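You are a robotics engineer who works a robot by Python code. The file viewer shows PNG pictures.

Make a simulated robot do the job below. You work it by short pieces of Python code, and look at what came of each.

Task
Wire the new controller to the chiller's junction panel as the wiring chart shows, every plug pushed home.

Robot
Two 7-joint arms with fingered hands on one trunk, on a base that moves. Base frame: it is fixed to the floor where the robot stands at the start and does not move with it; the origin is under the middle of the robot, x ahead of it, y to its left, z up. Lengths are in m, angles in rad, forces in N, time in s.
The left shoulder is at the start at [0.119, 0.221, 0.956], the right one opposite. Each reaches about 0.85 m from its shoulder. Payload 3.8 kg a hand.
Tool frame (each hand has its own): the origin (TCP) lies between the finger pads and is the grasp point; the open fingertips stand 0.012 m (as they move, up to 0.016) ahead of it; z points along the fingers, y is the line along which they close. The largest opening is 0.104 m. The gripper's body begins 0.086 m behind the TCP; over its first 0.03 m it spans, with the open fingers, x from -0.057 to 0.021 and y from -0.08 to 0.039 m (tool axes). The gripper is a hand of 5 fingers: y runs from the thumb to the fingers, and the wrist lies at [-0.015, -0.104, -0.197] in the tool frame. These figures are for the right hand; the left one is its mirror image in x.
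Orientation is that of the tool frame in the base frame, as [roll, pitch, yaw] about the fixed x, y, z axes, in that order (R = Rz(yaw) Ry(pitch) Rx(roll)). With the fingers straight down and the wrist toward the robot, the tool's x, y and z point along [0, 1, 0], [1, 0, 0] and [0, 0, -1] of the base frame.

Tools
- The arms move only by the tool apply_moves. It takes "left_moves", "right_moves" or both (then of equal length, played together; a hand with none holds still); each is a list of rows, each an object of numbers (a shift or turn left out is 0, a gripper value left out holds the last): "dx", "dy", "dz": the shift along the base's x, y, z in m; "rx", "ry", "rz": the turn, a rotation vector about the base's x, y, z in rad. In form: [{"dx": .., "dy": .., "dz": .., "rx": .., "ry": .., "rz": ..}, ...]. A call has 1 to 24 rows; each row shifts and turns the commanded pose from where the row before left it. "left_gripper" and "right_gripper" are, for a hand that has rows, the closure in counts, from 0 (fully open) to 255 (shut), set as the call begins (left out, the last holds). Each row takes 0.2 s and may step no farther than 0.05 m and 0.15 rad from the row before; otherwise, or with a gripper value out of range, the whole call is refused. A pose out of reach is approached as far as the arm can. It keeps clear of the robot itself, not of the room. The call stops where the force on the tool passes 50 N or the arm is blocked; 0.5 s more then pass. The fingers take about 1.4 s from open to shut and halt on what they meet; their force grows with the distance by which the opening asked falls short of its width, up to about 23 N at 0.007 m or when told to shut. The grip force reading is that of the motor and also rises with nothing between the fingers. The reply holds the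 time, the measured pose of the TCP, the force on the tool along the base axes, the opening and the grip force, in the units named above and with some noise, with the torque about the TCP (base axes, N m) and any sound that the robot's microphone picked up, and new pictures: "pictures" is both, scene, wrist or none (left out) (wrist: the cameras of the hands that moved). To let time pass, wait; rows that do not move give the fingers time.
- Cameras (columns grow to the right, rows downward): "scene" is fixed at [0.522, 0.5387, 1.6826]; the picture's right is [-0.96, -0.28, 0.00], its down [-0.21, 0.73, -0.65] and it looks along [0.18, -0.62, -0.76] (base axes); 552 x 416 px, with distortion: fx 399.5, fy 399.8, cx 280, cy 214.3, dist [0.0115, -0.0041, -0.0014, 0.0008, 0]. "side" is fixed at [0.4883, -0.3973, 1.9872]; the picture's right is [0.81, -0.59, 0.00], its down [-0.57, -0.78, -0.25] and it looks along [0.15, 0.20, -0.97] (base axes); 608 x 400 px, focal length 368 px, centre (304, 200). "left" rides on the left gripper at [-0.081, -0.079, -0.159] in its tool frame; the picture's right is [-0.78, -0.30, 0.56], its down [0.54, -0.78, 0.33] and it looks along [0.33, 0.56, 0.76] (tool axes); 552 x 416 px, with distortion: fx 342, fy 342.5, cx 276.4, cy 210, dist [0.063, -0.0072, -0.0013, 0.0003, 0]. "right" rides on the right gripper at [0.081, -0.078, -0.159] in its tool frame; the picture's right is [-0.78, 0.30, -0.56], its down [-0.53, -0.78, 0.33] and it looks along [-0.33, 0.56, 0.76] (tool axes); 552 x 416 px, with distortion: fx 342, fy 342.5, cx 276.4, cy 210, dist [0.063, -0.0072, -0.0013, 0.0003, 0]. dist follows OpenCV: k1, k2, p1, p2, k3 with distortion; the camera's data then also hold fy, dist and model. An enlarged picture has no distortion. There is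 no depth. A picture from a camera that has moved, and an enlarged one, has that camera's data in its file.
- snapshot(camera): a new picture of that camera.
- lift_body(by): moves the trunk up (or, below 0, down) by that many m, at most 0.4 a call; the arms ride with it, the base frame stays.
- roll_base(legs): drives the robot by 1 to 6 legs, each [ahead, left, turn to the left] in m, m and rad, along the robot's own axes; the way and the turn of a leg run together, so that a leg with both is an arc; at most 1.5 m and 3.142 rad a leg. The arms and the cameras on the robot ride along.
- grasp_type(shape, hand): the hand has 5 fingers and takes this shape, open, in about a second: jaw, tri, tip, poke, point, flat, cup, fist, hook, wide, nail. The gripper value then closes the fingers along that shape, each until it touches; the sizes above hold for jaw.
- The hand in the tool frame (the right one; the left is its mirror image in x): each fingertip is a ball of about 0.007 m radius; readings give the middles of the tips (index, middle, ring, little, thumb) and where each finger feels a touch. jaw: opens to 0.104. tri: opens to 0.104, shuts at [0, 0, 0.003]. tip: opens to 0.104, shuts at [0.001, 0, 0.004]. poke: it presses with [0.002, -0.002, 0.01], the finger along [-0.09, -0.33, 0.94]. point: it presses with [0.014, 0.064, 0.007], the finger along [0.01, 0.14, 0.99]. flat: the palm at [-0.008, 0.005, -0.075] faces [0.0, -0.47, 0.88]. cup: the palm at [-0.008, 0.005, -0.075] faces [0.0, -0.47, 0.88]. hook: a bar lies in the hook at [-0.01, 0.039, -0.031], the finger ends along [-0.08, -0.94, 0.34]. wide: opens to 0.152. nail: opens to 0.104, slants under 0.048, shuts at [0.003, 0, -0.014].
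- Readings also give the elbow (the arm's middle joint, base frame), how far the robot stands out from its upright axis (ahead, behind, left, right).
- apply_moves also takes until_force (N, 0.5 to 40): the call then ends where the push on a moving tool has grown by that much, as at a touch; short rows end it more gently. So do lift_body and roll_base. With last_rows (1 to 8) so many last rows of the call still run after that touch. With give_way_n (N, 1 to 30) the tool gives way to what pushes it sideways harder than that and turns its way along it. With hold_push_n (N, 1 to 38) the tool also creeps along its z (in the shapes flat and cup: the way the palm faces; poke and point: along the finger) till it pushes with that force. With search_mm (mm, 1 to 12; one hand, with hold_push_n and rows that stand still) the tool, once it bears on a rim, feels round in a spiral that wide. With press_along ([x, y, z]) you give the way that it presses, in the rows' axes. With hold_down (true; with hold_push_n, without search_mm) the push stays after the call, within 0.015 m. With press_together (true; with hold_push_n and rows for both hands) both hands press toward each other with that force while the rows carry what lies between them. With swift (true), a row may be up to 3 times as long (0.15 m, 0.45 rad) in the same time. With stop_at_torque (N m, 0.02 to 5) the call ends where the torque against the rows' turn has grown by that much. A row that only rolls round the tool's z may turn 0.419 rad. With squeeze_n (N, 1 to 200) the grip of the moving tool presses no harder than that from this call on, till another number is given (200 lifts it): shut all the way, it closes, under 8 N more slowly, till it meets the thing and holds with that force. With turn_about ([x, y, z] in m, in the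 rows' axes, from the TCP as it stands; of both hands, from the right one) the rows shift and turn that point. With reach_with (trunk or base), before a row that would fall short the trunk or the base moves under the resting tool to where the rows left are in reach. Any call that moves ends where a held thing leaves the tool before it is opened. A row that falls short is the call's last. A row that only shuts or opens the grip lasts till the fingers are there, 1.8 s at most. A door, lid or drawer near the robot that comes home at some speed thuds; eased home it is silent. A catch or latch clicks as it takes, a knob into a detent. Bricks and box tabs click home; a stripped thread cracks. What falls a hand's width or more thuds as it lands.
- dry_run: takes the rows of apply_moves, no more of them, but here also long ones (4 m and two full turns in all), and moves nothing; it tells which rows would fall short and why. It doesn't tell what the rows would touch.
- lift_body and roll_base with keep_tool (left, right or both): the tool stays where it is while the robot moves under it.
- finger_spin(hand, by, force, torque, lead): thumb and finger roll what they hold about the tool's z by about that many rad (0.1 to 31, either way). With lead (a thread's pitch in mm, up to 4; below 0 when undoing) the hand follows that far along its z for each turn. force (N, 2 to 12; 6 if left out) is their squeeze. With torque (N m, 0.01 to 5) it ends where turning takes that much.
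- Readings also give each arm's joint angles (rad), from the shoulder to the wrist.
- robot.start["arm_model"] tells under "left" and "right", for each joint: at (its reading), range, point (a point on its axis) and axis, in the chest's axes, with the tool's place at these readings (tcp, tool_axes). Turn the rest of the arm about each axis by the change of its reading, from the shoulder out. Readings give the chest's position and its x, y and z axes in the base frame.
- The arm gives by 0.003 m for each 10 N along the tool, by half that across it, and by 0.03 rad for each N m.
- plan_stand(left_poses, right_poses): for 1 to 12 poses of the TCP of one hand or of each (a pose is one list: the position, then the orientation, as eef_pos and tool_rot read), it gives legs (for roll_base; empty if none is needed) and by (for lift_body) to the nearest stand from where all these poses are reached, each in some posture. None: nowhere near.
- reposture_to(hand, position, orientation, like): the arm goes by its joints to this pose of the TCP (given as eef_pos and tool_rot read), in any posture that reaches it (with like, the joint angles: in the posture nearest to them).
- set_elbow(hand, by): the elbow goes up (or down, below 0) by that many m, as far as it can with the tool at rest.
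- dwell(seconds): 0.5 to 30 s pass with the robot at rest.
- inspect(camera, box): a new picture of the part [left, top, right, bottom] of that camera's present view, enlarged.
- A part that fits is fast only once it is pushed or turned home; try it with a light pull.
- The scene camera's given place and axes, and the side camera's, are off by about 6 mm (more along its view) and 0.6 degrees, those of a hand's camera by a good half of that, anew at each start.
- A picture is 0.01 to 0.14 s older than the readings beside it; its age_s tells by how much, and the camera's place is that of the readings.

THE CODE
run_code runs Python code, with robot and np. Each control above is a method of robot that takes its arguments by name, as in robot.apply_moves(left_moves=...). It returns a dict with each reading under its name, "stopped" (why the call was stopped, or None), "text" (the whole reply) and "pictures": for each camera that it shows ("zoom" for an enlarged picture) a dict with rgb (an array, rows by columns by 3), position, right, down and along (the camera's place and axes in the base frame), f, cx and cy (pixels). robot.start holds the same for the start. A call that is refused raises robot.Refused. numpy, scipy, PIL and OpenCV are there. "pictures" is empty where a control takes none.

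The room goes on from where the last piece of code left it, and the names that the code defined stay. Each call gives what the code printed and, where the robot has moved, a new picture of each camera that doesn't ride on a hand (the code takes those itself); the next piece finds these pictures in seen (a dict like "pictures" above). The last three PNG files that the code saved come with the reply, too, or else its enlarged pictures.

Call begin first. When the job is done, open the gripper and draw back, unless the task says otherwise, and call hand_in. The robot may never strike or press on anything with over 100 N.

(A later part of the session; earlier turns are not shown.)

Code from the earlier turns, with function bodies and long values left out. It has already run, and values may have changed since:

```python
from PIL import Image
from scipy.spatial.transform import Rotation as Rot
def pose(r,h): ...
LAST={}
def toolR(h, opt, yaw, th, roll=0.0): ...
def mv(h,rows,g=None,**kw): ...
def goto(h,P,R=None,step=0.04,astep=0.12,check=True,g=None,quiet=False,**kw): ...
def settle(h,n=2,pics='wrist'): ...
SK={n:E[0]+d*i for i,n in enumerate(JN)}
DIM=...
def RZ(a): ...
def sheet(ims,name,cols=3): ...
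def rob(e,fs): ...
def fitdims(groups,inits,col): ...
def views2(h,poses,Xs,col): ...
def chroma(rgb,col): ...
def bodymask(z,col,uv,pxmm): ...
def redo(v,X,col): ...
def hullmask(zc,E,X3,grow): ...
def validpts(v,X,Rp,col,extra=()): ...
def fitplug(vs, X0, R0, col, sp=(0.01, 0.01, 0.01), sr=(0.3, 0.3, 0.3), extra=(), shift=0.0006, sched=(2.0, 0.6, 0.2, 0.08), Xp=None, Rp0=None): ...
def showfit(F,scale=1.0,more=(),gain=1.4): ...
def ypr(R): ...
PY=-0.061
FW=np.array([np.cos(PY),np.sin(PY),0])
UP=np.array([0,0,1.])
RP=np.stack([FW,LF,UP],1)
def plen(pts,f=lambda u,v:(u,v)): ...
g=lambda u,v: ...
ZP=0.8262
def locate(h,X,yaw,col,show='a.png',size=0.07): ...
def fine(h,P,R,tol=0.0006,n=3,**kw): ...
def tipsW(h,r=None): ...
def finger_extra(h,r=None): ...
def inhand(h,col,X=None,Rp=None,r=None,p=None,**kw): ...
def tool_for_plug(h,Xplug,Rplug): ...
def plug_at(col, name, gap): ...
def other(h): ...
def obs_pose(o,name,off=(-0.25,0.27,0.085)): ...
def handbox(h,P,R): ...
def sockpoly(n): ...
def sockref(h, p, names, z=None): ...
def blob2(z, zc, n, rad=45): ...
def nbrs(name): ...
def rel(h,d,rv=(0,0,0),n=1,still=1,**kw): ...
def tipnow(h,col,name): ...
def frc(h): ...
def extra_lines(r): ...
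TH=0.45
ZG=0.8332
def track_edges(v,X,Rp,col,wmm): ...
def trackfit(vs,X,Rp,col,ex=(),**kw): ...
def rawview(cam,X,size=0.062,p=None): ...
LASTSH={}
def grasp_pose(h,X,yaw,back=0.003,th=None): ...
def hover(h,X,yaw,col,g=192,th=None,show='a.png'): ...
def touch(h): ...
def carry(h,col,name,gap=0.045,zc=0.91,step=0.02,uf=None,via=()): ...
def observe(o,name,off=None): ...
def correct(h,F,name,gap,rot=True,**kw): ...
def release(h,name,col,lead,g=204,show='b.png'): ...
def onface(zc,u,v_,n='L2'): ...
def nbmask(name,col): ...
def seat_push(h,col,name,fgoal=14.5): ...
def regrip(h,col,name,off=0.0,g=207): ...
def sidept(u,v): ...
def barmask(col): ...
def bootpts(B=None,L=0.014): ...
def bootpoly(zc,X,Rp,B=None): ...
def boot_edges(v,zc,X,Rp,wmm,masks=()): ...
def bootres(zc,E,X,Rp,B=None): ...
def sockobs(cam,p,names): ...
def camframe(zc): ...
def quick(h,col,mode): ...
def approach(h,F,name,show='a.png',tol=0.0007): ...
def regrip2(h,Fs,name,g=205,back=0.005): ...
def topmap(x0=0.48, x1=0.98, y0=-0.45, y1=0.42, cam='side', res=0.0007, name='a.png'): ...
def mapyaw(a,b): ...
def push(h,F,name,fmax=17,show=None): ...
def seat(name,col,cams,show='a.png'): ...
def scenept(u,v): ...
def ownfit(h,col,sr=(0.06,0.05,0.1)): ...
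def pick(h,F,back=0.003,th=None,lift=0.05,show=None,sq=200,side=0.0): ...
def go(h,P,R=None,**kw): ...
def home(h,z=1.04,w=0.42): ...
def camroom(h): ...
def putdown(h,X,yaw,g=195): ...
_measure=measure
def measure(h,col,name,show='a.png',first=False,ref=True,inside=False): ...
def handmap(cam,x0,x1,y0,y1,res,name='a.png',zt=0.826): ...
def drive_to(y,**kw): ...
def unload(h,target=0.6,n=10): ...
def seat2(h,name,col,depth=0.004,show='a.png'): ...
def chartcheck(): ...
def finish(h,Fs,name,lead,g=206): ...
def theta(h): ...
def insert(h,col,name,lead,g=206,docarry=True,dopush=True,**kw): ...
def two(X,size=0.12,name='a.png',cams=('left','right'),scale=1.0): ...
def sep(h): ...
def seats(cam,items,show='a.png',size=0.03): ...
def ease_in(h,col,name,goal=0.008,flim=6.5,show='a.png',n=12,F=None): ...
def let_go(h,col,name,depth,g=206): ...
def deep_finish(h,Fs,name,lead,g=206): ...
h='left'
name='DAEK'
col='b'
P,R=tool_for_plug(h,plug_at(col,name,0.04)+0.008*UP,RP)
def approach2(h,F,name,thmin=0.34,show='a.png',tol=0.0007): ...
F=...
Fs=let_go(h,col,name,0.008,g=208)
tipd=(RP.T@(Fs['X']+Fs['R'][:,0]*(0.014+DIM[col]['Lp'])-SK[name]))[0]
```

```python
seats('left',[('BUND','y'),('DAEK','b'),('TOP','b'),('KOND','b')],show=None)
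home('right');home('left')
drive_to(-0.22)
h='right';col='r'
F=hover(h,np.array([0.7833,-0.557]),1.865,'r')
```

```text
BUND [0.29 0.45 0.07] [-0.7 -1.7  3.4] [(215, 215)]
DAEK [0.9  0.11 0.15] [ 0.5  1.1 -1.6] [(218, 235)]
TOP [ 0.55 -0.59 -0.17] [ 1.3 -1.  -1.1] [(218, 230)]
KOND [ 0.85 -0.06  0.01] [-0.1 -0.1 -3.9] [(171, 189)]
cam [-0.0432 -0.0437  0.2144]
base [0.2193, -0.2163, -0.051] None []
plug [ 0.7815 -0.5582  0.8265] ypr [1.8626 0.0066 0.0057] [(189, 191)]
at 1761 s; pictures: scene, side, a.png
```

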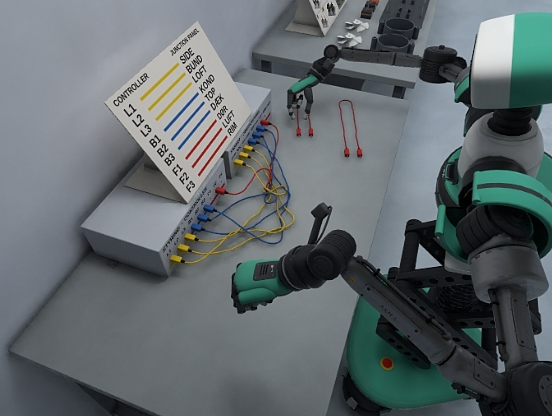

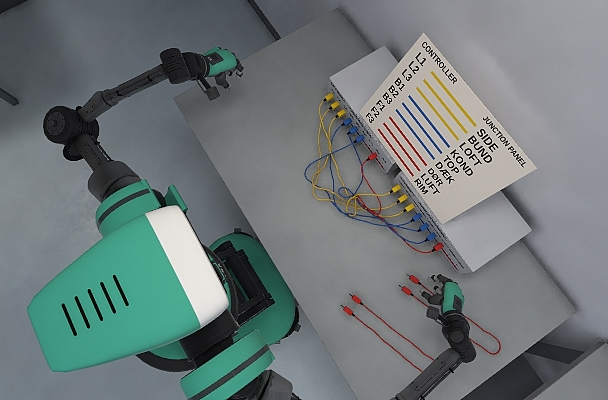

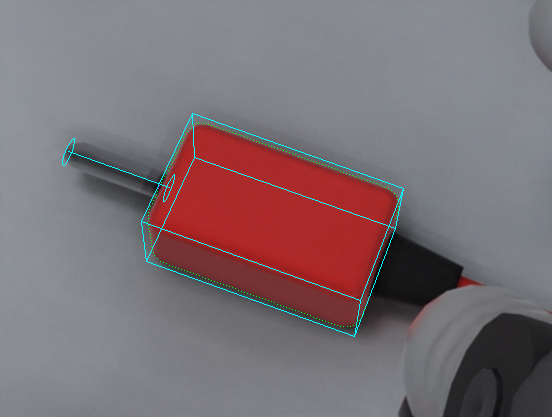

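```python
name='RIM'
F2=pick(h,F,back=0.005,lift=0.03)
P,R=tool_for_plug(h,[0.805,-0.555,0.868],RZ(0.9));go(h,P,R,step=0.012,astep=0.09)
P,R=tool_for_plug(h,plug_at(col,name,0.04)+0.006*UP,RP);go(h,P,R,step=0.012,astep=0.09)
observe('left',name);LASTSH.clear()
F2=ownfit(h,col,sr=(0.1,0.12,0.12));print(sep(h),frc(h))
F=measure(h,col,name,show='a.png',first=True)
if theta(h)+F['ang'][1]>0.22: F=approach2(h,F,name)
```

```text
down err [-0.5  0.9  1. ] -> [-0.2 -0.8 -1.2] [0.4, -0.2, 1.5] ['right_touch: [[-0.0045, 0.0201, 0.0105], -, -, -, -]']
 in hand [2.9 0.7 6.3] [108.3   0.9  -0.5] [(107, 107)] grip 0.0103 11.0
 in hand [ 5.3 -1.7  8.7] [-4.2 -0.8  1.9] [(115, 115)] grip 0.0105 9.8
[ 0.5 23.6  0.5] [ 0.1996  0.0122 -0.1   ]
  tip [-37.    2.4   4.4] ypr [-1.1 -0.6  2. ] [(49, 73), (36, 63), (115, 115)] inh [ 4.2 -1.8  8.4] 2 2
  tip [-21.5   0.3   0.8] ypr [ 0.5 -0.2  1.7] [(57, 69), (40, 62), (116, 117)] inh [ 5.5 -2.2  8.7] 2 1
  tip [-10.2   1.2  -0.4] ypr [ 0.2 -0.4  1.7] [(54, 65), (38, 43), (113, 113)] inh [ 5.4 -1.4  8.3] 2 1
  tip [-3.8  0.3  0.8] ypr [ 0.2 -0.7  1.8] [(44, 64), (42, 42), (113, 113)] inh [ 4.6 -2.5  8.6] 1 1
  tip [-2.8 -1.1 -0.4] ypr [-0.  -0.8  2. ] [(42, 64), (27, 27), (112, 112)] inh [ 3.7 -2.1  7.7] 1 1
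  tip [-1.4 -0.7  0.1] ypr [ 0.2 -0.8  2. ] [(40, 63), (32, 32), (118, 118)] inh [ 3.5 -2.2  9.1] 1 1
  tip [-2.5 -0.3 -0.5] ypr [ 0.1 -0.7  1.9] [(43, 64), (32, 32), (113, 113)] inh [ 5.4 -1.5  7.9] 1 1
tilt 0.45 camera room 0.076 [ 0.5 23.6  0.5] [-0.1 -0.4 -0.3]
at 1791 s; pictures: scene, side, a.png
```

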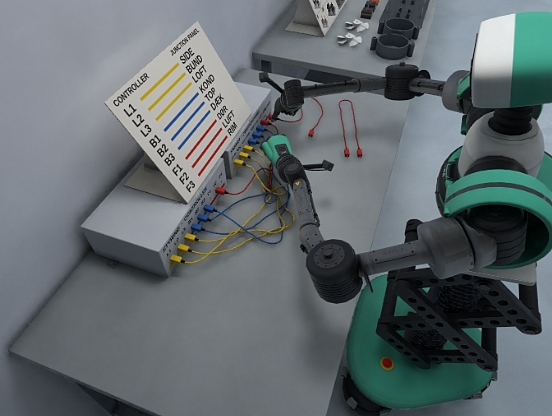

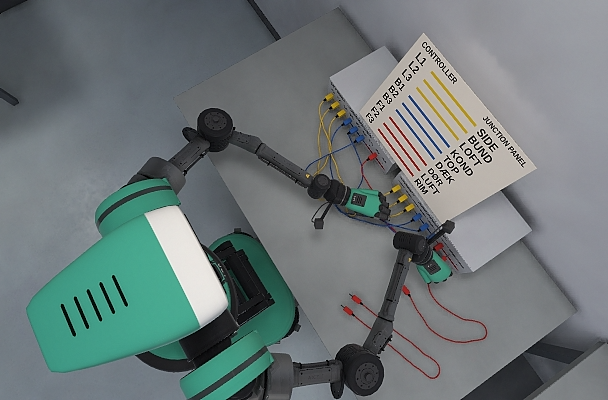

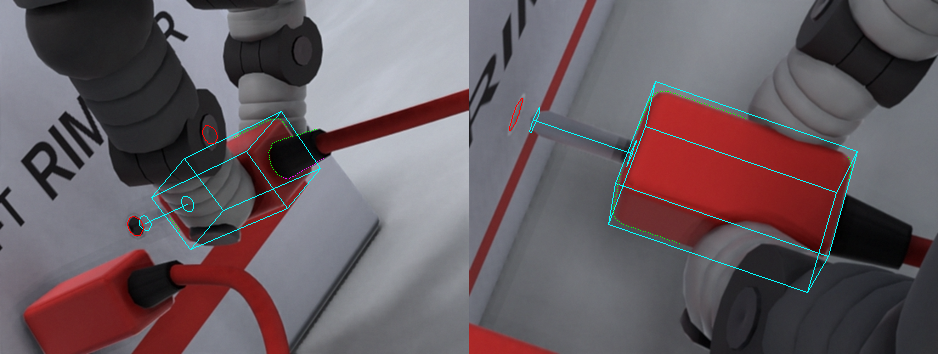

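```python
F,ok=ease_in(h,col,name,F=F,show='b.png',goal=0.0075);print(ok)
```

```text
in [1.4 1.1 2.6] [ 0.  -0.2 -0.4]
  in [3.3 1.4 2.1] [-0.1 -0.4 -0.4]
  tip [ 2.4 -0.1 -0.1] ypr [-0.7  0.6  1.4] [(40, 60), (28, 28), (107, 107)] inh [ 4.  -0.6  8.7] 1 0
   -> [ 1.5 -0.  -0. ] [-1. -1.  0.] [ 0.5 23.6  0.5] []
  tip [ 2.8  0.  -0.1] ypr [-0.8  1.4  1.9] [(44, 64), (25, 26), (110, 110)] inh [ 4.5 -1.8  7.8] 1 0
   -> [ 1.5 -0.3 -0.5] [-2.2 -1.   0.1] [ 0.5 22.7  1.6] []
  tip [ 3.8  0.  -0. ] ypr [ 0.2 -0.4  2.2] [(42, 62), (29, 29), (108, 108)] inh [ 4.1 -1.2  7.1] 1 0
   -> [1.5 0.  0. ] [-4.5 -1.6  0.2] [ 1.2 22.7  1.9] []
  tip [4.4 0.2 0.1] ypr [ 1.2 -0.2  2. ] [(41, 64), (38, 40), (115, 115)] inh [ 4.6 -1.4  7.1] 1 0
   -> [1.5 0.5 0.1] [-3.1  0.1  0.5] [ 0.2 22.9  1.8] []
  tip [ 6.6 -0.1  0.1] ypr [-0.8 -0.9  2.7] [(44, 62), (25, 25), (112, 112)] inh [ 4.4 -1.3  7.6] 0 0
   -> [ 1.5 -0.3  0.3] [-4.2 -0.4 -0.1] [ 0.2 22.9  1.8] []
  tip [ 7.3 -0.   0. ] ypr [1.  0.2 2.2] [(41, 63), (29, 31), (111, 111)] inh [ 5.3 -0.8  7.6] 0 0
   -> [ 1.5  0.4 -0.1] [-6.3 -0.3  0. ] [ 0.5 22.6  1.3] []
  tip [ 8.  -0.1 -0.2] ypr [-0.5  1.   1.9] [(45, 63), (28, 28), (105, 108)] inh [ 3.8 -0.3  7.6] 0 0
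True
at 1804 s; pictures: scene, side, b.png
```

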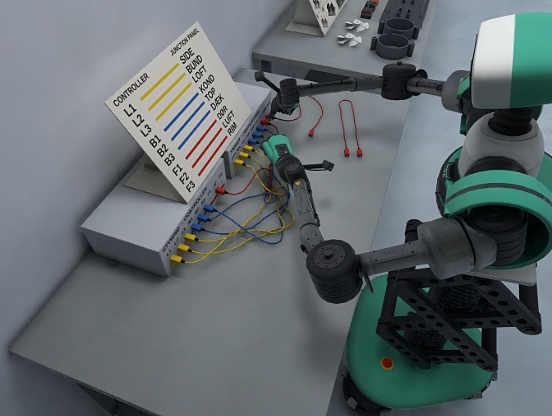

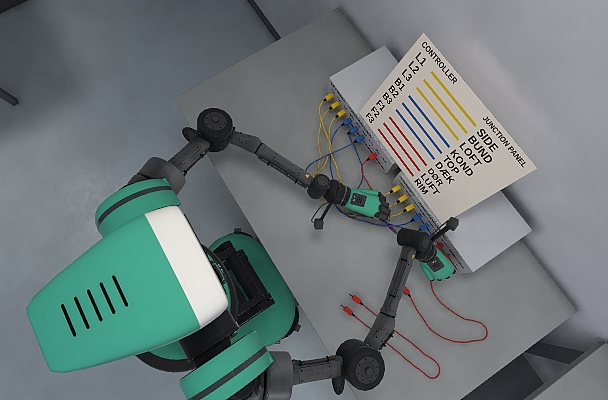

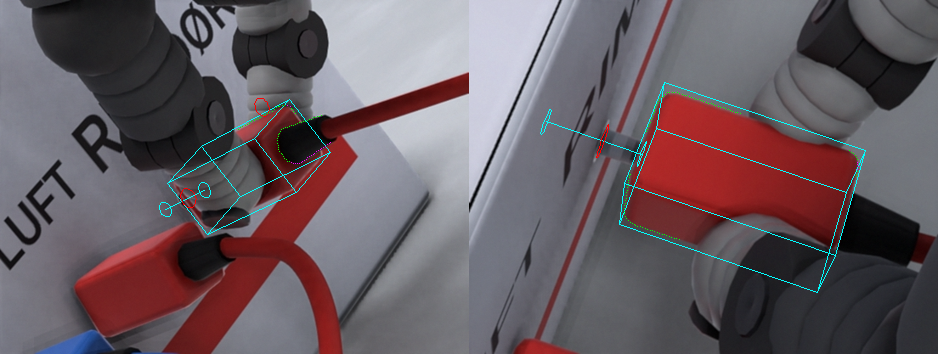

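```python
Fs=let_go(h,col,name,0.008,g=206)
tipd=(RP.T@(Fs['X']+Fs['R'][:,0]*(0.014+DIM[col]['Lp'])-SK[name]))[0]
if tipd>0.006 and Fs['inl'][0][0]>0.85*Fs['inl'][0][1] and abs(ypr(RP.T@Fs['R'])[2])<0.3: print(deep_finish(h,Fs,name,'R2',g=207))
```

```text
unload [-3.5, -2.7, 0.2]
 open 0.0187 [0.3 0.6 0. ] [] []
tip [ 7.9  0.1 -0.1] ypr [-0.3 -1.6  1.9] [(199, 200), (68, 74)]
 regrip err [-2.  -1.4  0.4] [-0.2 -0.5  0. ] ['right_touch: [-, -, -, -, [-0.0014, -0.029, -0.0038]]']
   [1.8 0.9 0.7] ['right_touch: [-, -, -, -, [-0.0012, -0.0281, -0.0036]]']
 closed 0.0083 10.9 [-0.8 -0.6  0. ] ['right_touch: [[0.0006, 0.0077, 0.0044], -, -, -, [0.0007, -0.007, 0.0029]]']
 hard [ 1.3 24.   1.2] 23.1 [-1.  -1.2 -0.2]
  tip [ 8.8  0.2 -0.2] ypr [0.9 1.4 1.8] [(46, 63), (26, 26), (105, 105)] inh [ 3.8 -0.3  4.2] 0 0
  tip [ 9.1  0.4 -0.1] ypr [ 1.9 -0.2  2.2] [(37, 39), (17, 20), (114, 136)] inh [ 2.6 -0.2  3.9] 0 0
  tip [ 8.5  0.2 -0. ] ypr [ 1.5 -0.2  2.1] [(40, 62), (29, 29), (102, 102)] inh [2.3 0.1 3.8] 0 0
push 10.3:5 | 9.1:7 | 8.9:10 | 10.7:13 | 13.4:8 ['heard: snap'] | 13.7:13 | 14.6:15 grip 0.0085 22.9
 unload [-8.5, -5.5, -3.1, 1.1]
 open 0.0214 [ 0.8 -1.8  1.4] ['right_touch: [-, -, -, -, [0.0002, -0.0278, -0.0029]]'] []
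seat RIM off (fwd,left,up) mm [ 0.3   0.06 -0.14] ang [-0.1  0.3  2.5] [(228, 229)]
True
at 1837 s; pictures: scene, side, a.png, b.png
```

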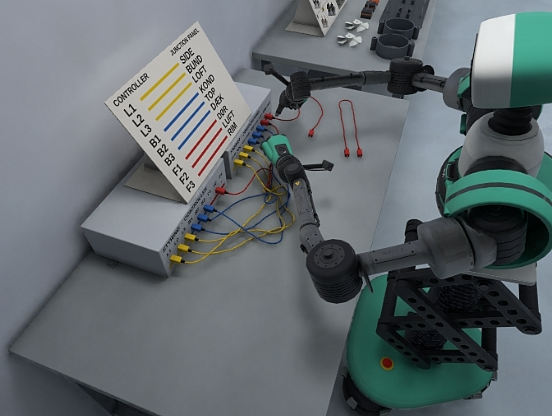

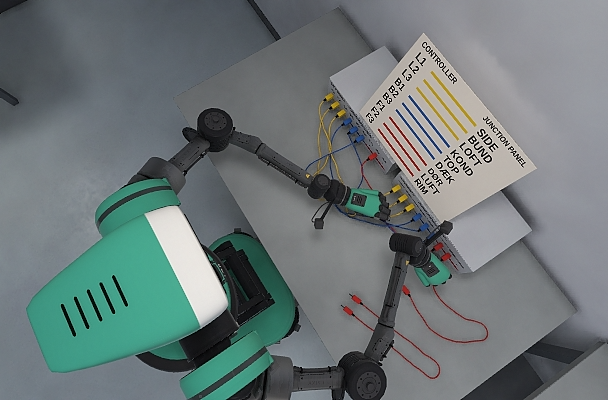

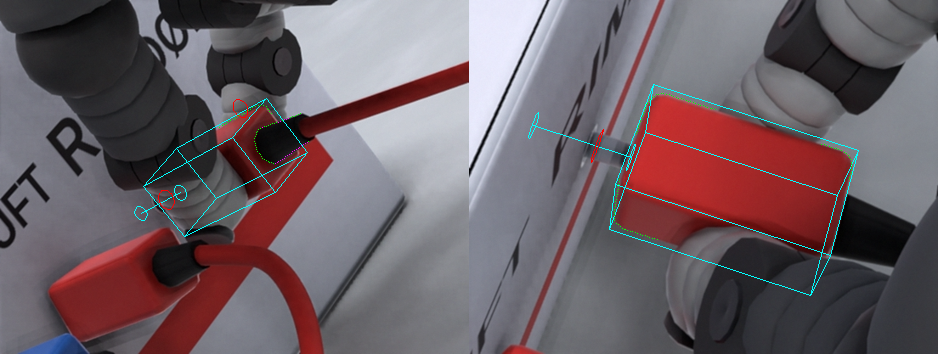

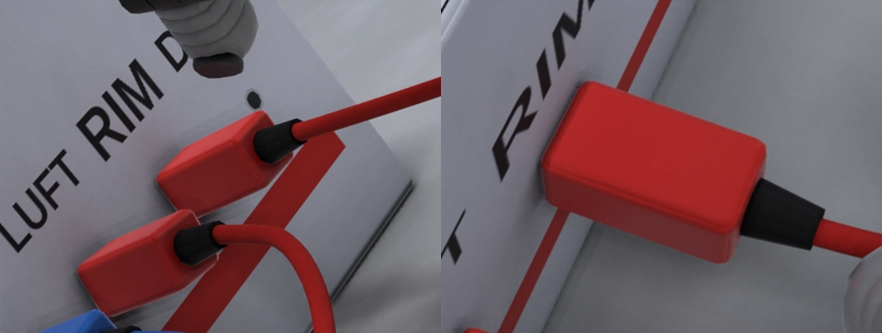

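```python
home('left',w=0.45);home('right',w=0.55)
topmap(0.45,0.98,-0.85,-0.05,res=0.0008,name='a.png')
```

```text
at 1846 s; pictures: scene, side, a.png
```

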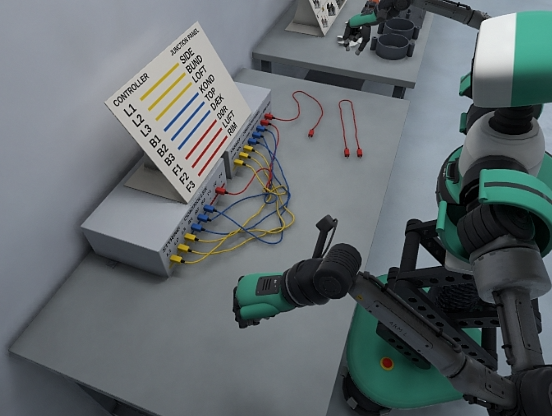

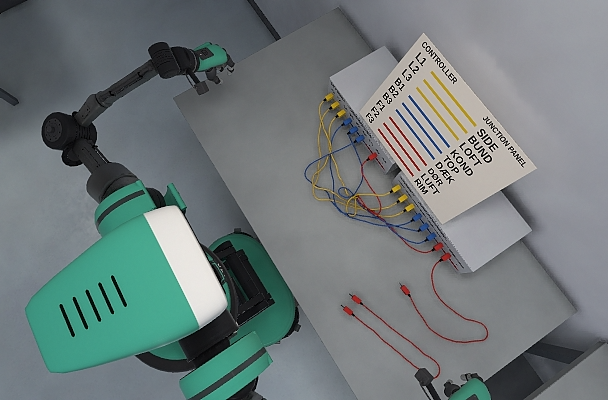

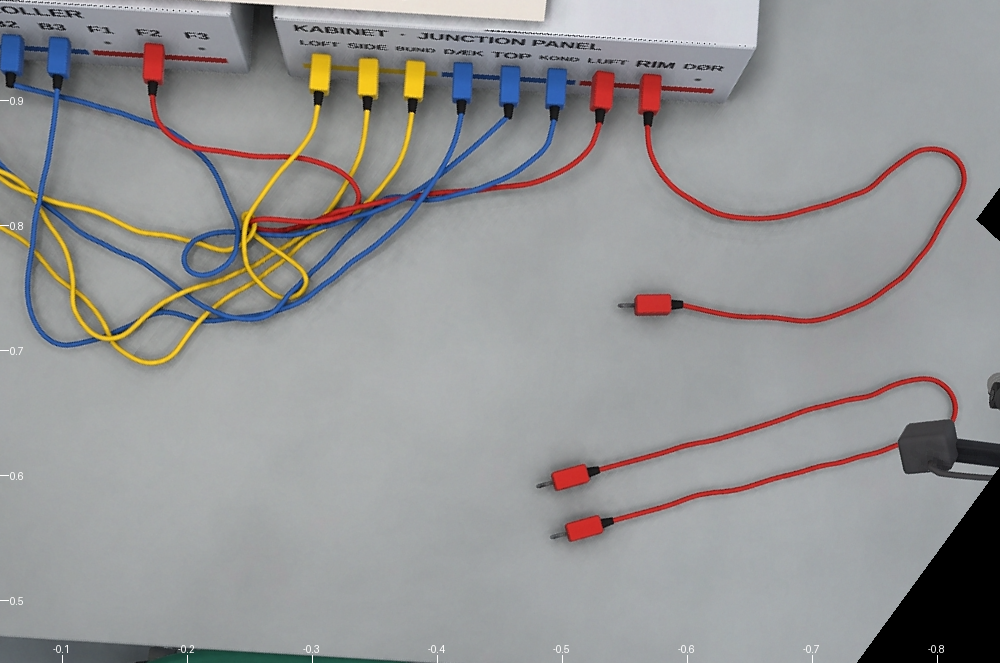

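```python
F=hover(h,MAP(653,305),np.pi/2,'r')
F2=pick(h,F,back=0.005,lift=0.016)
P,R=tool_for_plug(h,[0.70,-0.42,ZP+0.008],RZ(np.radians(98)));r=go(h,P,R,step=0.014,astep=0.08);print(frc(h).round(1),sep(h))
drive_to(0.08,keep_tool='right')
P,R=tool_for_plug(h,[0.66,-0.28,ZP+0.008],RZ(np.radians(98)));r=go(h,P,R,step=0.014,astep=0.08);print(frc(h).round(1),sep(h))
P,R=tool_for_plug(h,[0.65,-0.16,ZP+0.010],RZ(np.radians(90)));r=go(h,P,R,step=0.014,astep=0.08);print(frc(h).round(1),sep(h))
F2=ownfit(h,col,sr=(0.1,0.12,0.12))
```

```text
plug [ 0.7387 -0.5661  0.8263] ypr [1.5846 0.0057 0.0009] [(188, 190)]
 down err [-0.5 -0.3  2.5] -> [0.1 0.1 0. ] [-0.1, -0.3, 3.0] ['right_touch: [-, -, -, -, [-0.0057, -0.0235, 0.0122]]']
 in hand [4.6 0.9 8. ] [90.4  0.6 -0. ] [(111, 111)] grip 0.0111 9.9
[-0.1 -0.5 -0.2] [ 1.  24.7  1.1]
base [0.2386, 0.0715, -0.072] None []
[-0.2 -0.3 -0.6] [ 0.4 24.8  0.8]
[ 0.1  0.1 -0.2] [ 0.4 24.8  0.8]
 in hand [4.4 0.1 8. ] [89.8  0.7  0.7] [(128, 128)] grip 0.0108 10.2
at 1875 s; pictures: scene, side, a.png
```

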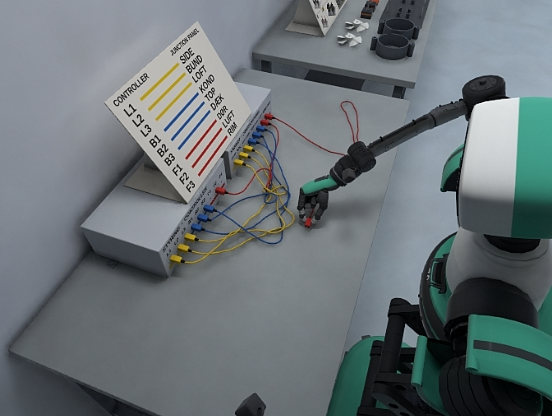

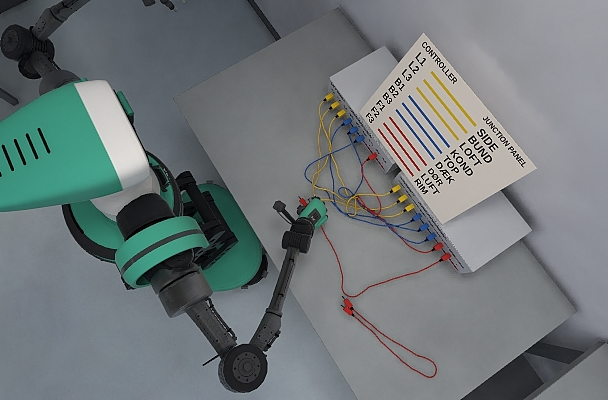

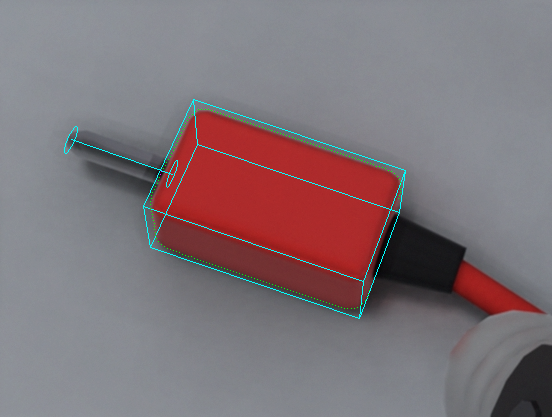

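```python
name='F3'
P,R=tool_for_plug(h,[0.70,-0.18,0.868],RZ(0.8));go(h,P,R,step=0.012,astep=0.09)
P,R=tool_for_plug(h,[0.78,-0.205,0.885],RZ(PY));go(h,P,R,step=0.012,astep=0.09)
P,R=tool_for_plug(h,plug_at(col,name,0.04)+0.008*UP,RP);go(h,P,R,step=0.012,astep=0.09)
observe('left',name);LASTSH.clear()
F2=ownfit(h,col,sr=(0.1,0.12,0.12));print(sep(h),frc(h))
two(SK[name]-0.04*FW,0.14,'b.png')
F=measure(h,col,name,show='a.png',first=True)
```

```text
in hand [4.  1.6 7.6] [-4.2 -1.1 -1.8] [(125, 125)] grip 0.0111 10.3
[ 0.4 24.8  0.8] [ 1.0614  0.6659 -0.3   ]
  tip [-40.8  -1.8   8.1] ypr [-0.8 -1.1 -1.2] [(57, 74), (27, 53), (107, 107)] inh [4.  1.5 8.1] 1 1
at 1888 s; pictures: scene, side, b.png, a.png
```

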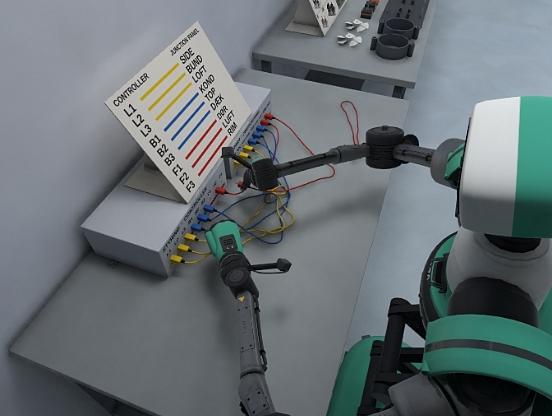

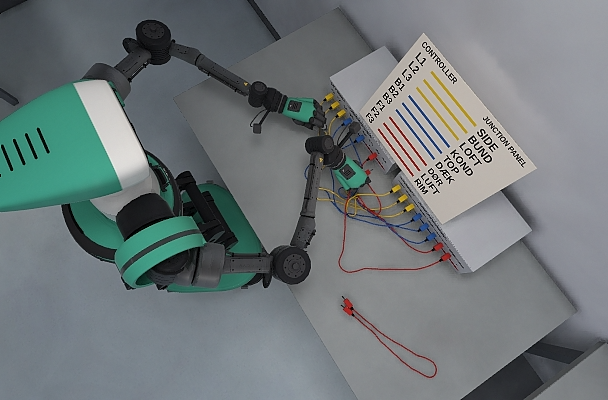

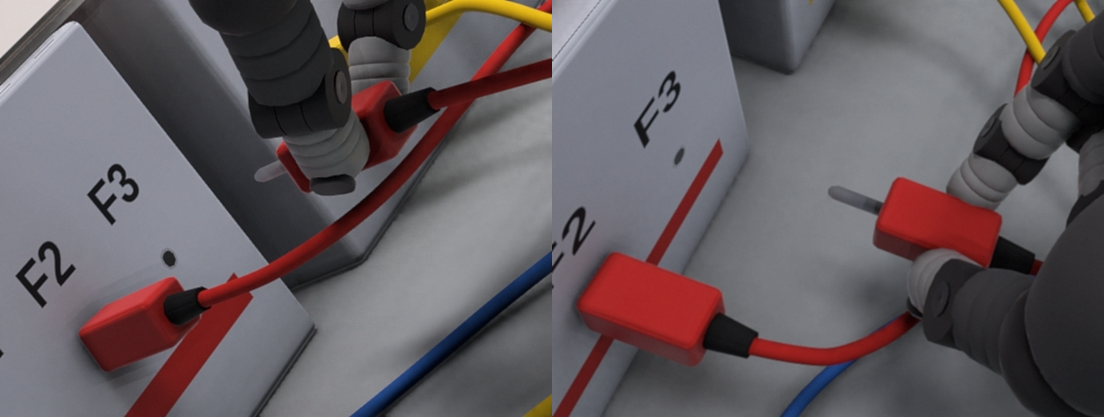

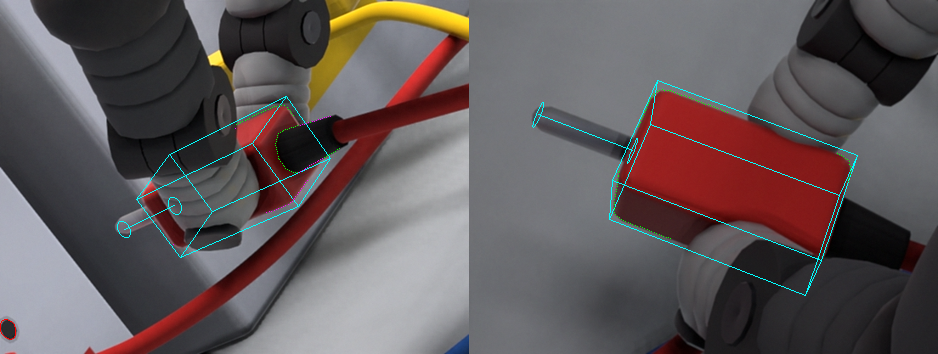

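```python
r=rel(h,0.014*FW,n=2,still=1);F=_measure(h,col,name,show=None)
F=approach2(h,F,name)
if np.linalg.norm(F['tip'][1:])<0.0010 and theta(h)>0.25 and abs(F['ang'][1])<0.2:
    F,ok=ease_in(h,col,name,F=F,show='b.png',goal=0.0075);print(ok)
```

```text
tip [-27.2  -1.4   8.7] ypr [-0.5 -1.1 -1. ] [(53, 71), (29, 59), (104, 104)] inh [3.7 0.7 8.8] 1 1
  tip [-21.9  -0.8  -0.1] ypr [-0.   0.1 -1. ] [(57, 69), (28, 38), (110, 110)] inh [4.4 1.  7.8] 1 1
  tip [-10.2   0.7  -0.2] ypr [ 0.  -0.1 -1.2] [(48, 67), (29, 35), (111, 111)] inh [5.1 1.1 7.4] 1 1
  tip [-4.4  0.9 -0. ] ypr [ 0.2 -0.5 -0.9] [(45, 64), (28, 29), (114, 114)] inh [5.6 2.2 9. ] 1 1
  tip [-3.  -0.3  0.2] ypr [ 0.  -0.5 -0.8] [(44, 64), (29, 30), (108, 108)] inh [3.9 0.4 7.8] 0 1
tilt 0.47 camera room 0.081 [ 0.4 24.8  0.8] [ 0.2  0.6 -0.7]
  in [-0.5 -0.   1.3] [0.1 0.7 1. ]
  in [1.6 0.3 0.3] [-0.5 -0.  -0.1]
  in [ 2.4 -0.1  0.6] [-2.2  0.3  0.1]
  tip [ 2.9  0.1 -0. ] ypr [ 1.5 -0.2 -1.5] [(45, 64), (27, 29), (110, 110)] inh [4.1 0.8 8.4] 0 0
   -> [1.5 0.6 0.1] [-2.6  0.   0.8] [ 0.4 22.7 -0.1] []
  tip [ 3.7  0.1 -0.2] ypr [ 0.1  1.9 -1.1] [(44, 63), (24, 32), (124, 124)] inh [2.3 0.1 8.3] 0 0
   -> [ 0.   0.  -0.7] [-1.5  0.3  0.5] [-0.7 23.9  0.1] []
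  tip [ 6.7 -0.3  0. ] ypr [-1.7 -0.5 -0.2] [(44, 62), (29, 29), (127, 127)] inh [5.3 1.3 8.4] 0 0
   -> [ 1.5 -0.6  0.2] [-1.1  0.4  0.3] [-1.8 22.6  0. ] ["stopped in row 4 (right hand): the force on the tool changed by as much as was asked; the commanded pose now lies on the row's line, as far along as the tool got"]
  tip [ 6.8 -0.  -0.1] ypr [-0.2 -0.  -2.1] [(43, 61), (29, 29), (122, 122)] inh [4.6 0.7 8. ] 0 0
   -> [ 1.5 -0.   0. ] [-1.6 -0.2 -0.3] [-1.6 24.8 -0.1] []
  tip [ 6.   0.1 -0.2] ypr [-0.3  1.2 -1.6] [(43, 62), (29, 33), (121, 121)] inh [3.2 0.7 7.5] 0 0
   -> [ 1.5 -0.1 -0.5] [-3.1 -0.3  0.6] [-0.2 24.2  0. ] []
  tip [ 7.9  0.1 -0.1] ypr [ 1.6  0.5 -1.3] [(41, 63), (27, 35), (117, 117)] inh [ 5.  -0.6  7.7] 0 0
True
at 1909 s; pictures: scene, side, a.png, b.png
```

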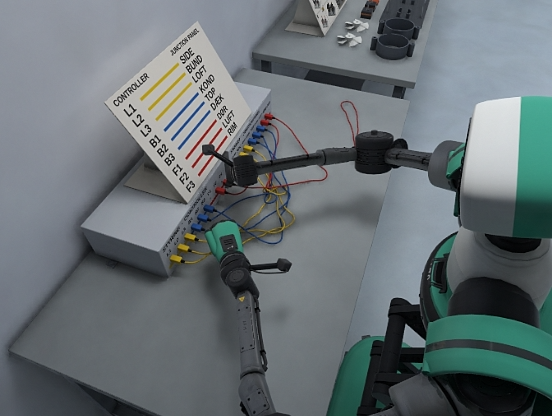

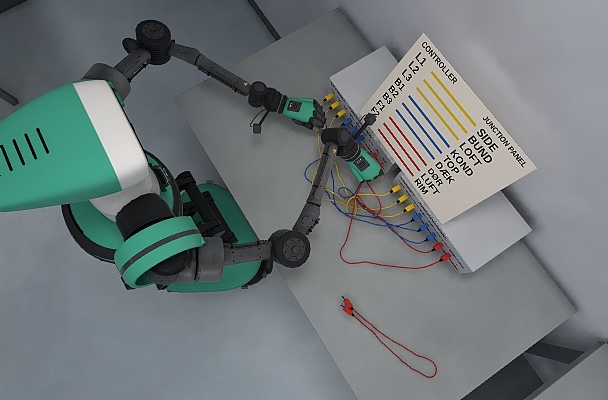

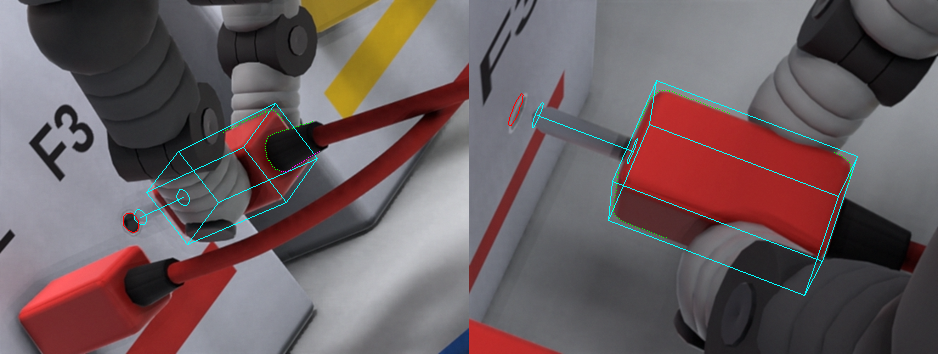

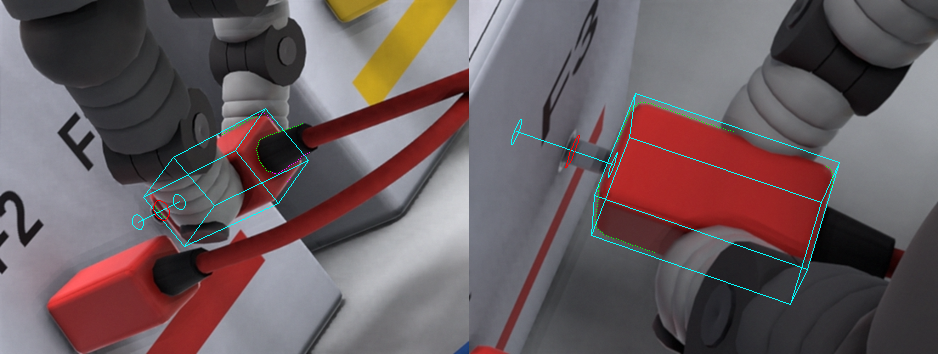

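```python
Fs=let_go(h,col,name,0.008,g=206)
tipd=(RP.T@(Fs['X']+Fs['R'][:,0]*(0.014+DIM[col]['Lp'])-SK[name]))[0]
if tipd>0.006 and Fs['inl'][0][0]>0.85*Fs['inl'][0][1] and abs(ypr(RP.T@Fs['R'])[2])<0.3: print(deep_finish(h,Fs,name,'R2',g=207))
```

```text
unload [-1.7, -2.0, -0.3, 1.0]
 open 0.0204 [-0.5 -0.   0.1] [] []
tip [ 8.1  0.3 -0.7] ypr [ 1.3  0.3 -1. ] [(203, 208), (68, 75)]
 regrip err [-0.1 -0.8 -1.2] [ 0.6 -1.2 -0.7] []
   [-0.6 -0.2 -0.6] []
 closed 0.0116 10.6 [-0.7  1.2  0.2] ['right_touch: [[0.0017, 0.0082, 0.0025], -, -, -, [0.0002, -0.0071, 0.0025]]']
 hard [ 1.3 23.5 -0.4] 23.1 [ 0.2  0.3 -0.1]
  tip [ 7.1  0.3 -0. ] ypr [ 2.8  0.2 -1. ] [(44, 62), (25, 29), (108, 108)] inh [4.8 0.2 4.2] 0 0
  sq [2.6 0.8 0.3]
  tip [7.2 0.2 0.1] ypr [ 1.9 -0.7 -0.5] [(44, 62), (26, 28), (107, 107)] inh [4.6 1.6 4.8] 0 0
  sq [ 1.2 -0.4 -0.3]
  tip [ 8.   0.2 -0.1] ypr [ 0.9 -0.5 -1. ] [(44, 61), (27, 27), (112, 112)] inh [5.3 0.1 4.8] 0 0
  tip [ 7.3  0.2 -0.1] ypr [ 1.9  1.1 -1.1] [(44, 62), (27, 33), (106, 106)] inh [4.3 1.  5.4] 0 0
push 8.1:3 | 8.1:7 | 9.3:9 | 11.3:11 | 11.7:14 | 15.3:11 ['heard: snap'] | 15.6:14 | 15.9:17 grip 0.0099 22.6
 unload [-12.2, -4.9, -3.1, -2.3, 0.2]
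 open 0.0197 [ 1.  -1.3  0.3] ['right_touch: [-, -, -, -, [-0.0008, -0.0293, -0.0031]]'] []
seat F3 off (fwd,left,up) mm [ 0.76  0.29 -0.13] ang [0.1 0.5 0.1] [(231, 233)]
True
at 1944 s; pictures: scene, side, a.png, b.png
```

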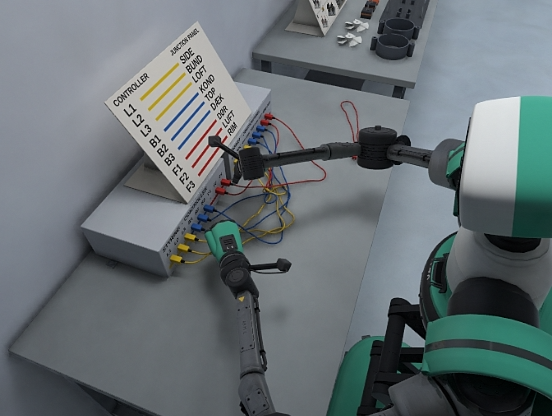

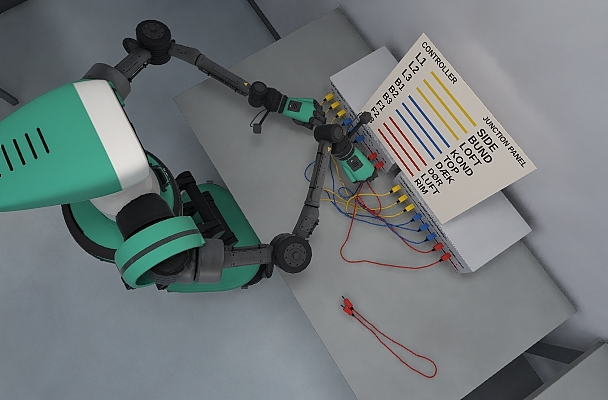

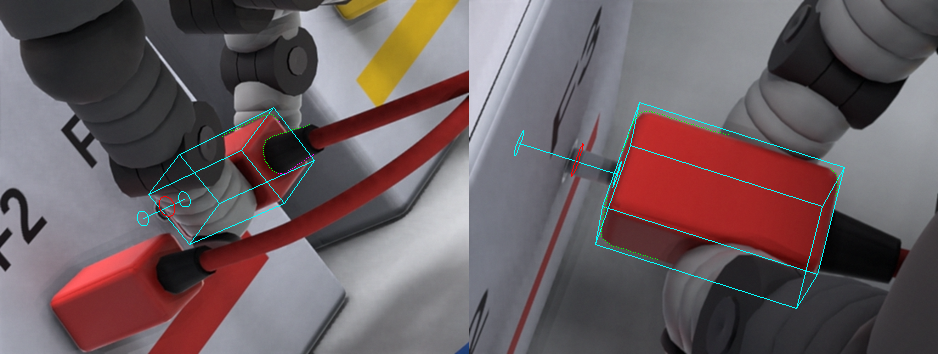

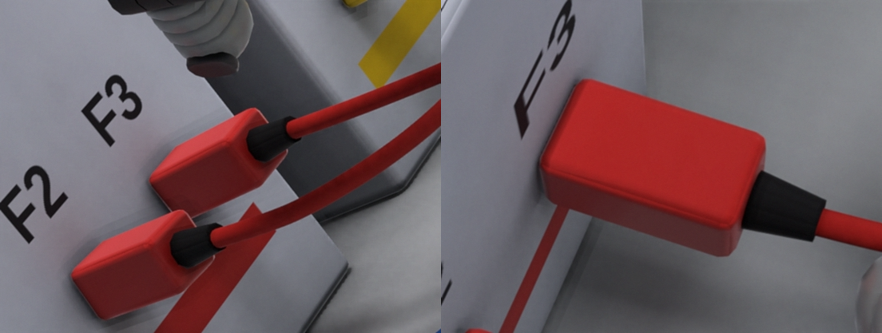

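```python
seats('right',[('F2','r'),('F3','r')],show=None)
home('left');home('right',w=0.35)
drive_to(-0.20)
h='right';mv(h,[{}],g=215)
X=np.array([0.57,-0.505]);yaw=1.9
P,R=grasp_pose(h,X,yaw);Ph=P+[0,0,0.05]-0.045*np.array([np.cos(yaw),np.sin(yaw),0])
goto(h,Ph+[0,0,0.06],R,quiet=True);goto(h,Ph,R,step=0.02)
r=settle(h)
handmap('right',0.52,0.63,-0.58,-0.45,0.0002,'a.png')
```

```text
F2 [ 0.42  0.75 -0.19] [-0.9  0.3  6.6] [(215, 232)]
F3 [ 0.76  0.29 -0.13] [0.  0.6 0.1] [(232, 233)]
cam [-0.0481  0.0795  0.2133]
t=1948.4 left pos=[0.6582, 0.4878, 1.041] rot=[3.039, 0.003, 1.707] F=[-0.5, -0.4, -0.1] gap=0.0197 ff=0.2 stop=None 
   err 0.0041 0.0048 q [2.115, 1.981, -1.573, 2.293, 1.328, -1.288, 0.52] elbow [0.2398, 0.5805, 1.102]
base [0.2244, -0.1861, -0.055] None []
t=1959.1 right pos=[0.5874, -0.5521, 0.8834] rot=[-3.139, -0.447, 1.899] F=[0.1, -0.1, 0.6] gap=0.0146 ff=0.0 stop=None 
   err 0.001 0.0038 q [1.419, 1.826, -1.557, 2.026, 2.203, -0.78, -0.398] elbow [0.2041, -0.6986, 1.1491]
at 1960 s; pictures: scene, side, a.png
```

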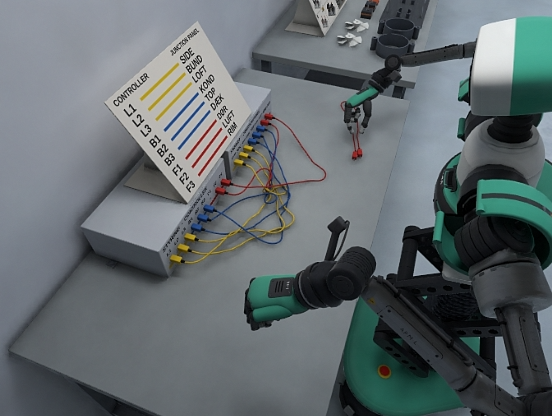

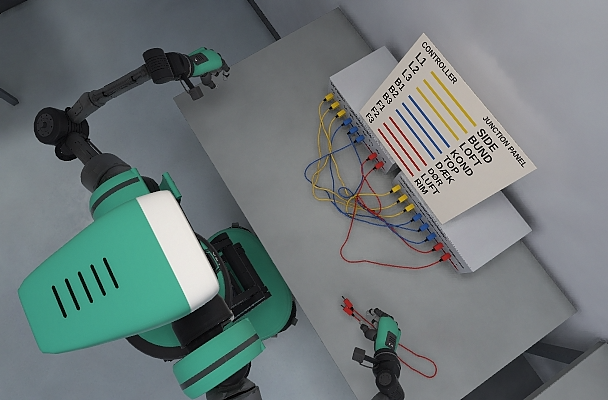

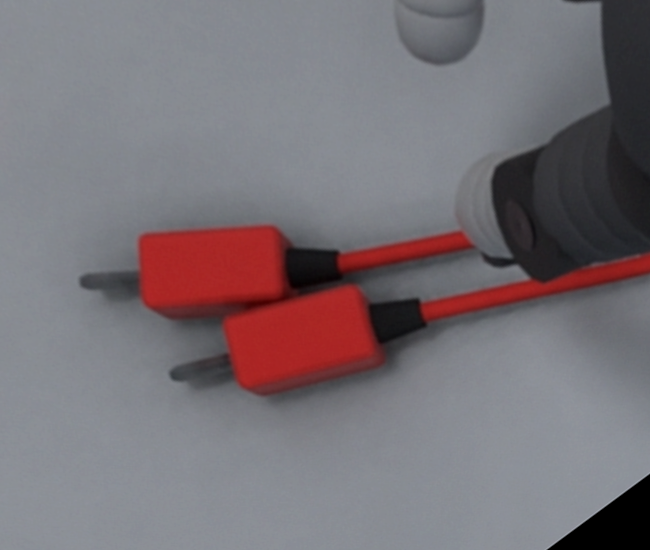

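```python
yaw=np.radians(94);f=np.array([np.cos(yaw),np.sin(yaw),0]);l=np.cross(UP,f)
XA=np.array([0.5756,-0.493,ZP]);R=toolR(h,'A',yaw,TH);t=np.array(LAST[h+'_fingertips']);mid=(t[0]+t[4])/2
P=XA+0.0095*f-0.001*l-R@mid;P[2]=ZG+0.0005
goto(h,P+[0,0,0.018],R,step=0.012,quiet=True);print(fine(h,P+[0,0,0.018],R,n=3))
r=goto(h,P,R,step=0.003,until_force=2.5,quiet=True);r=mv(h,[{},{}]);print((pose(LAST,h)[0]-P)*1000,frc(h),touch(h))
def look(h,X,size=0.09): return Image.fromarray(np.clip(np.asarray(rawview(h,X,size=size)['z']['rgb'])*1.3,0,255).astype('uint8'))
im1=look(h,XA)
if pose(LAST,h)[0][2]-P[2]<0.0025:
    r=mv(h,[{}],g=255,squeeze_n=8);r=mv(h,[{},{}]);print(r[h+'_finger_gap'],r[h+'_finger_force'],frc(h),touch(h))
    r=rel(h,0.002*UP+0.002*f,n=1,still=0);r=rel(h,-0.055*l,n=11,still=1);print(r['stopped'],r[h+'_finger_gap'],frc(h),touch(h))
sheet([im1,look(h,pose(LAST,h)[0]-0.005*UP)],'a.png')
```

```text
[-0.0008 -0.0006  0.0012]
[ 1.1127  0.7058 -0.7   ] [0.381  0.3238 0.4   ] []
0.0112 8.0 [-0.0122  0.1996 -0.5   ] ['right_touch: [[0.0012, 0.008, 0.0041], -, -, -, [0.0012, -0.0071, 0.0027]]']
None 0.0113 [-0.1181  0.2933  0.    ] ['right_touch: [[0.001, 0.0071, 0.0044], -, -, -, [-0.0002, -0.0065, 0.0035]]']
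at 1971 s; pictures: scene, side, a.png
```

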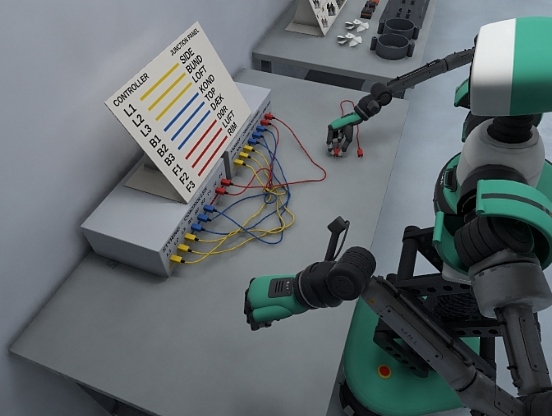

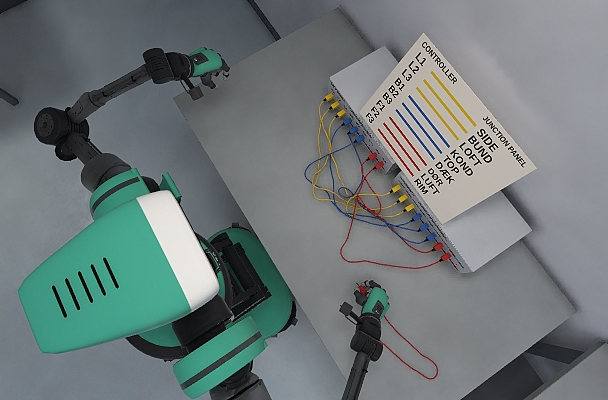

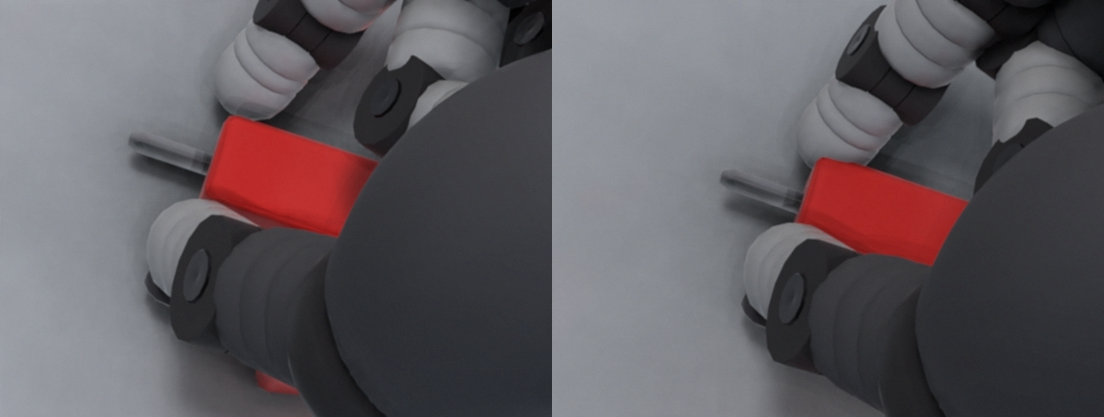

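```python
Xg=pose(LAST,h)[0]-0.009*f
r=rel(h,-0.0015*UP,still=1);r=mv(h,[{}],g=200,squeeze_n=200);r=rel(h,[0,0,0.012],n=3,still=0);r=rel(h,[0,0,0.025],n=2)
F=hover(h,Xg,yaw,'r',show=None)
if abs(ypr(F['R'])[0]-yaw)>0.15 or F['inl'][0][0]<0.9*F['inl'][0][1]: F=hover(h,F['X'],ypr(F['R'])[0],'r',show=None)
name='DOR';col='r'
F2=pick(h,F,back=0.005,lift=0.025)
P,R=tool_for_plug(h,[0.70,-0.565,0.855],RZ(1.0));go(h,P,R,step=0.012,astep=0.09)
P,R=tool_for_plug(h,[0.77,-0.59,0.875],RZ(0.3));go(h,P,R,step=0.012,astep=0.09)
P,R=tool_for_plug(h,plug_at(col,name,0.04)+0.006*UP,RP);go(h,P,R,step=0.012,astep=0.09)
observe('left',name);LASTSH.clear()
F2=ownfit(h,col,sr=(0.1,0.12,0.12));print(sep(h),frc(h))
F=measure(h,col,name,show='a.png',first=True)
if theta(h)+F['ang'][1]>0.22: F=approach2(h,F,name)
```

```text
plug [ 0.6341 -0.4886  0.8263] ypr [1.6316 0.006  0.0037] [(188, 189)]
 down err [-0.6  0.4  1.1] -> [-1.3  0.1 -0.5] [0.2, -0.6, 2.8] ['right_touch: [-, -, -, -, [-0.005, -0.0234, 0.0115]]']
 in hand [2.1 0.3 8.6] [88.7  0.2  1.6] [(116, 118)] grip 0.0078 10.5
 in hand [ 5.4 -1.4 10.8] [ 0.7 -0.  -1.6] [(115, 117)] grip 0.0073 10.8
[ 0.2 24.4 -1.1] [ 0.3238 -0.381   0.    ]
  tip [-37.8   3.9   5.9] ypr [ 4.4 -0.9 -2.6] [(52, 75), (54, 79), (118, 118)] inh [ 4.7 -0.3  8.6] 1 1
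  tip [-23.2  -0.1  -0.5] ypr [-0.6  0.4 -2.7] [(51, 69), (30, 55), (108, 108)] inh [ 3.6 -0.7  8.5] 1 1
  tip [-9.3  0.1  1. ] ypr [-0.1 -0.  -2.5] [(51, 66), (30, 34), (106, 106)] inh [ 4.7 -1.1  8.4] 1 1
  tip [-4.9 -0.4 -0.5] ypr [-0.1  0.1 -2.5] [(52, 65), (30, 30), (105, 105)] inh [3.8 0.2 8.9] 0 1
tilt 0.44 camera room 0.077 [ 0.2 24.4 -1.1] [-0.8 -0.2  0.3]
at 2006 s; pictures: scene, side, a.png
```

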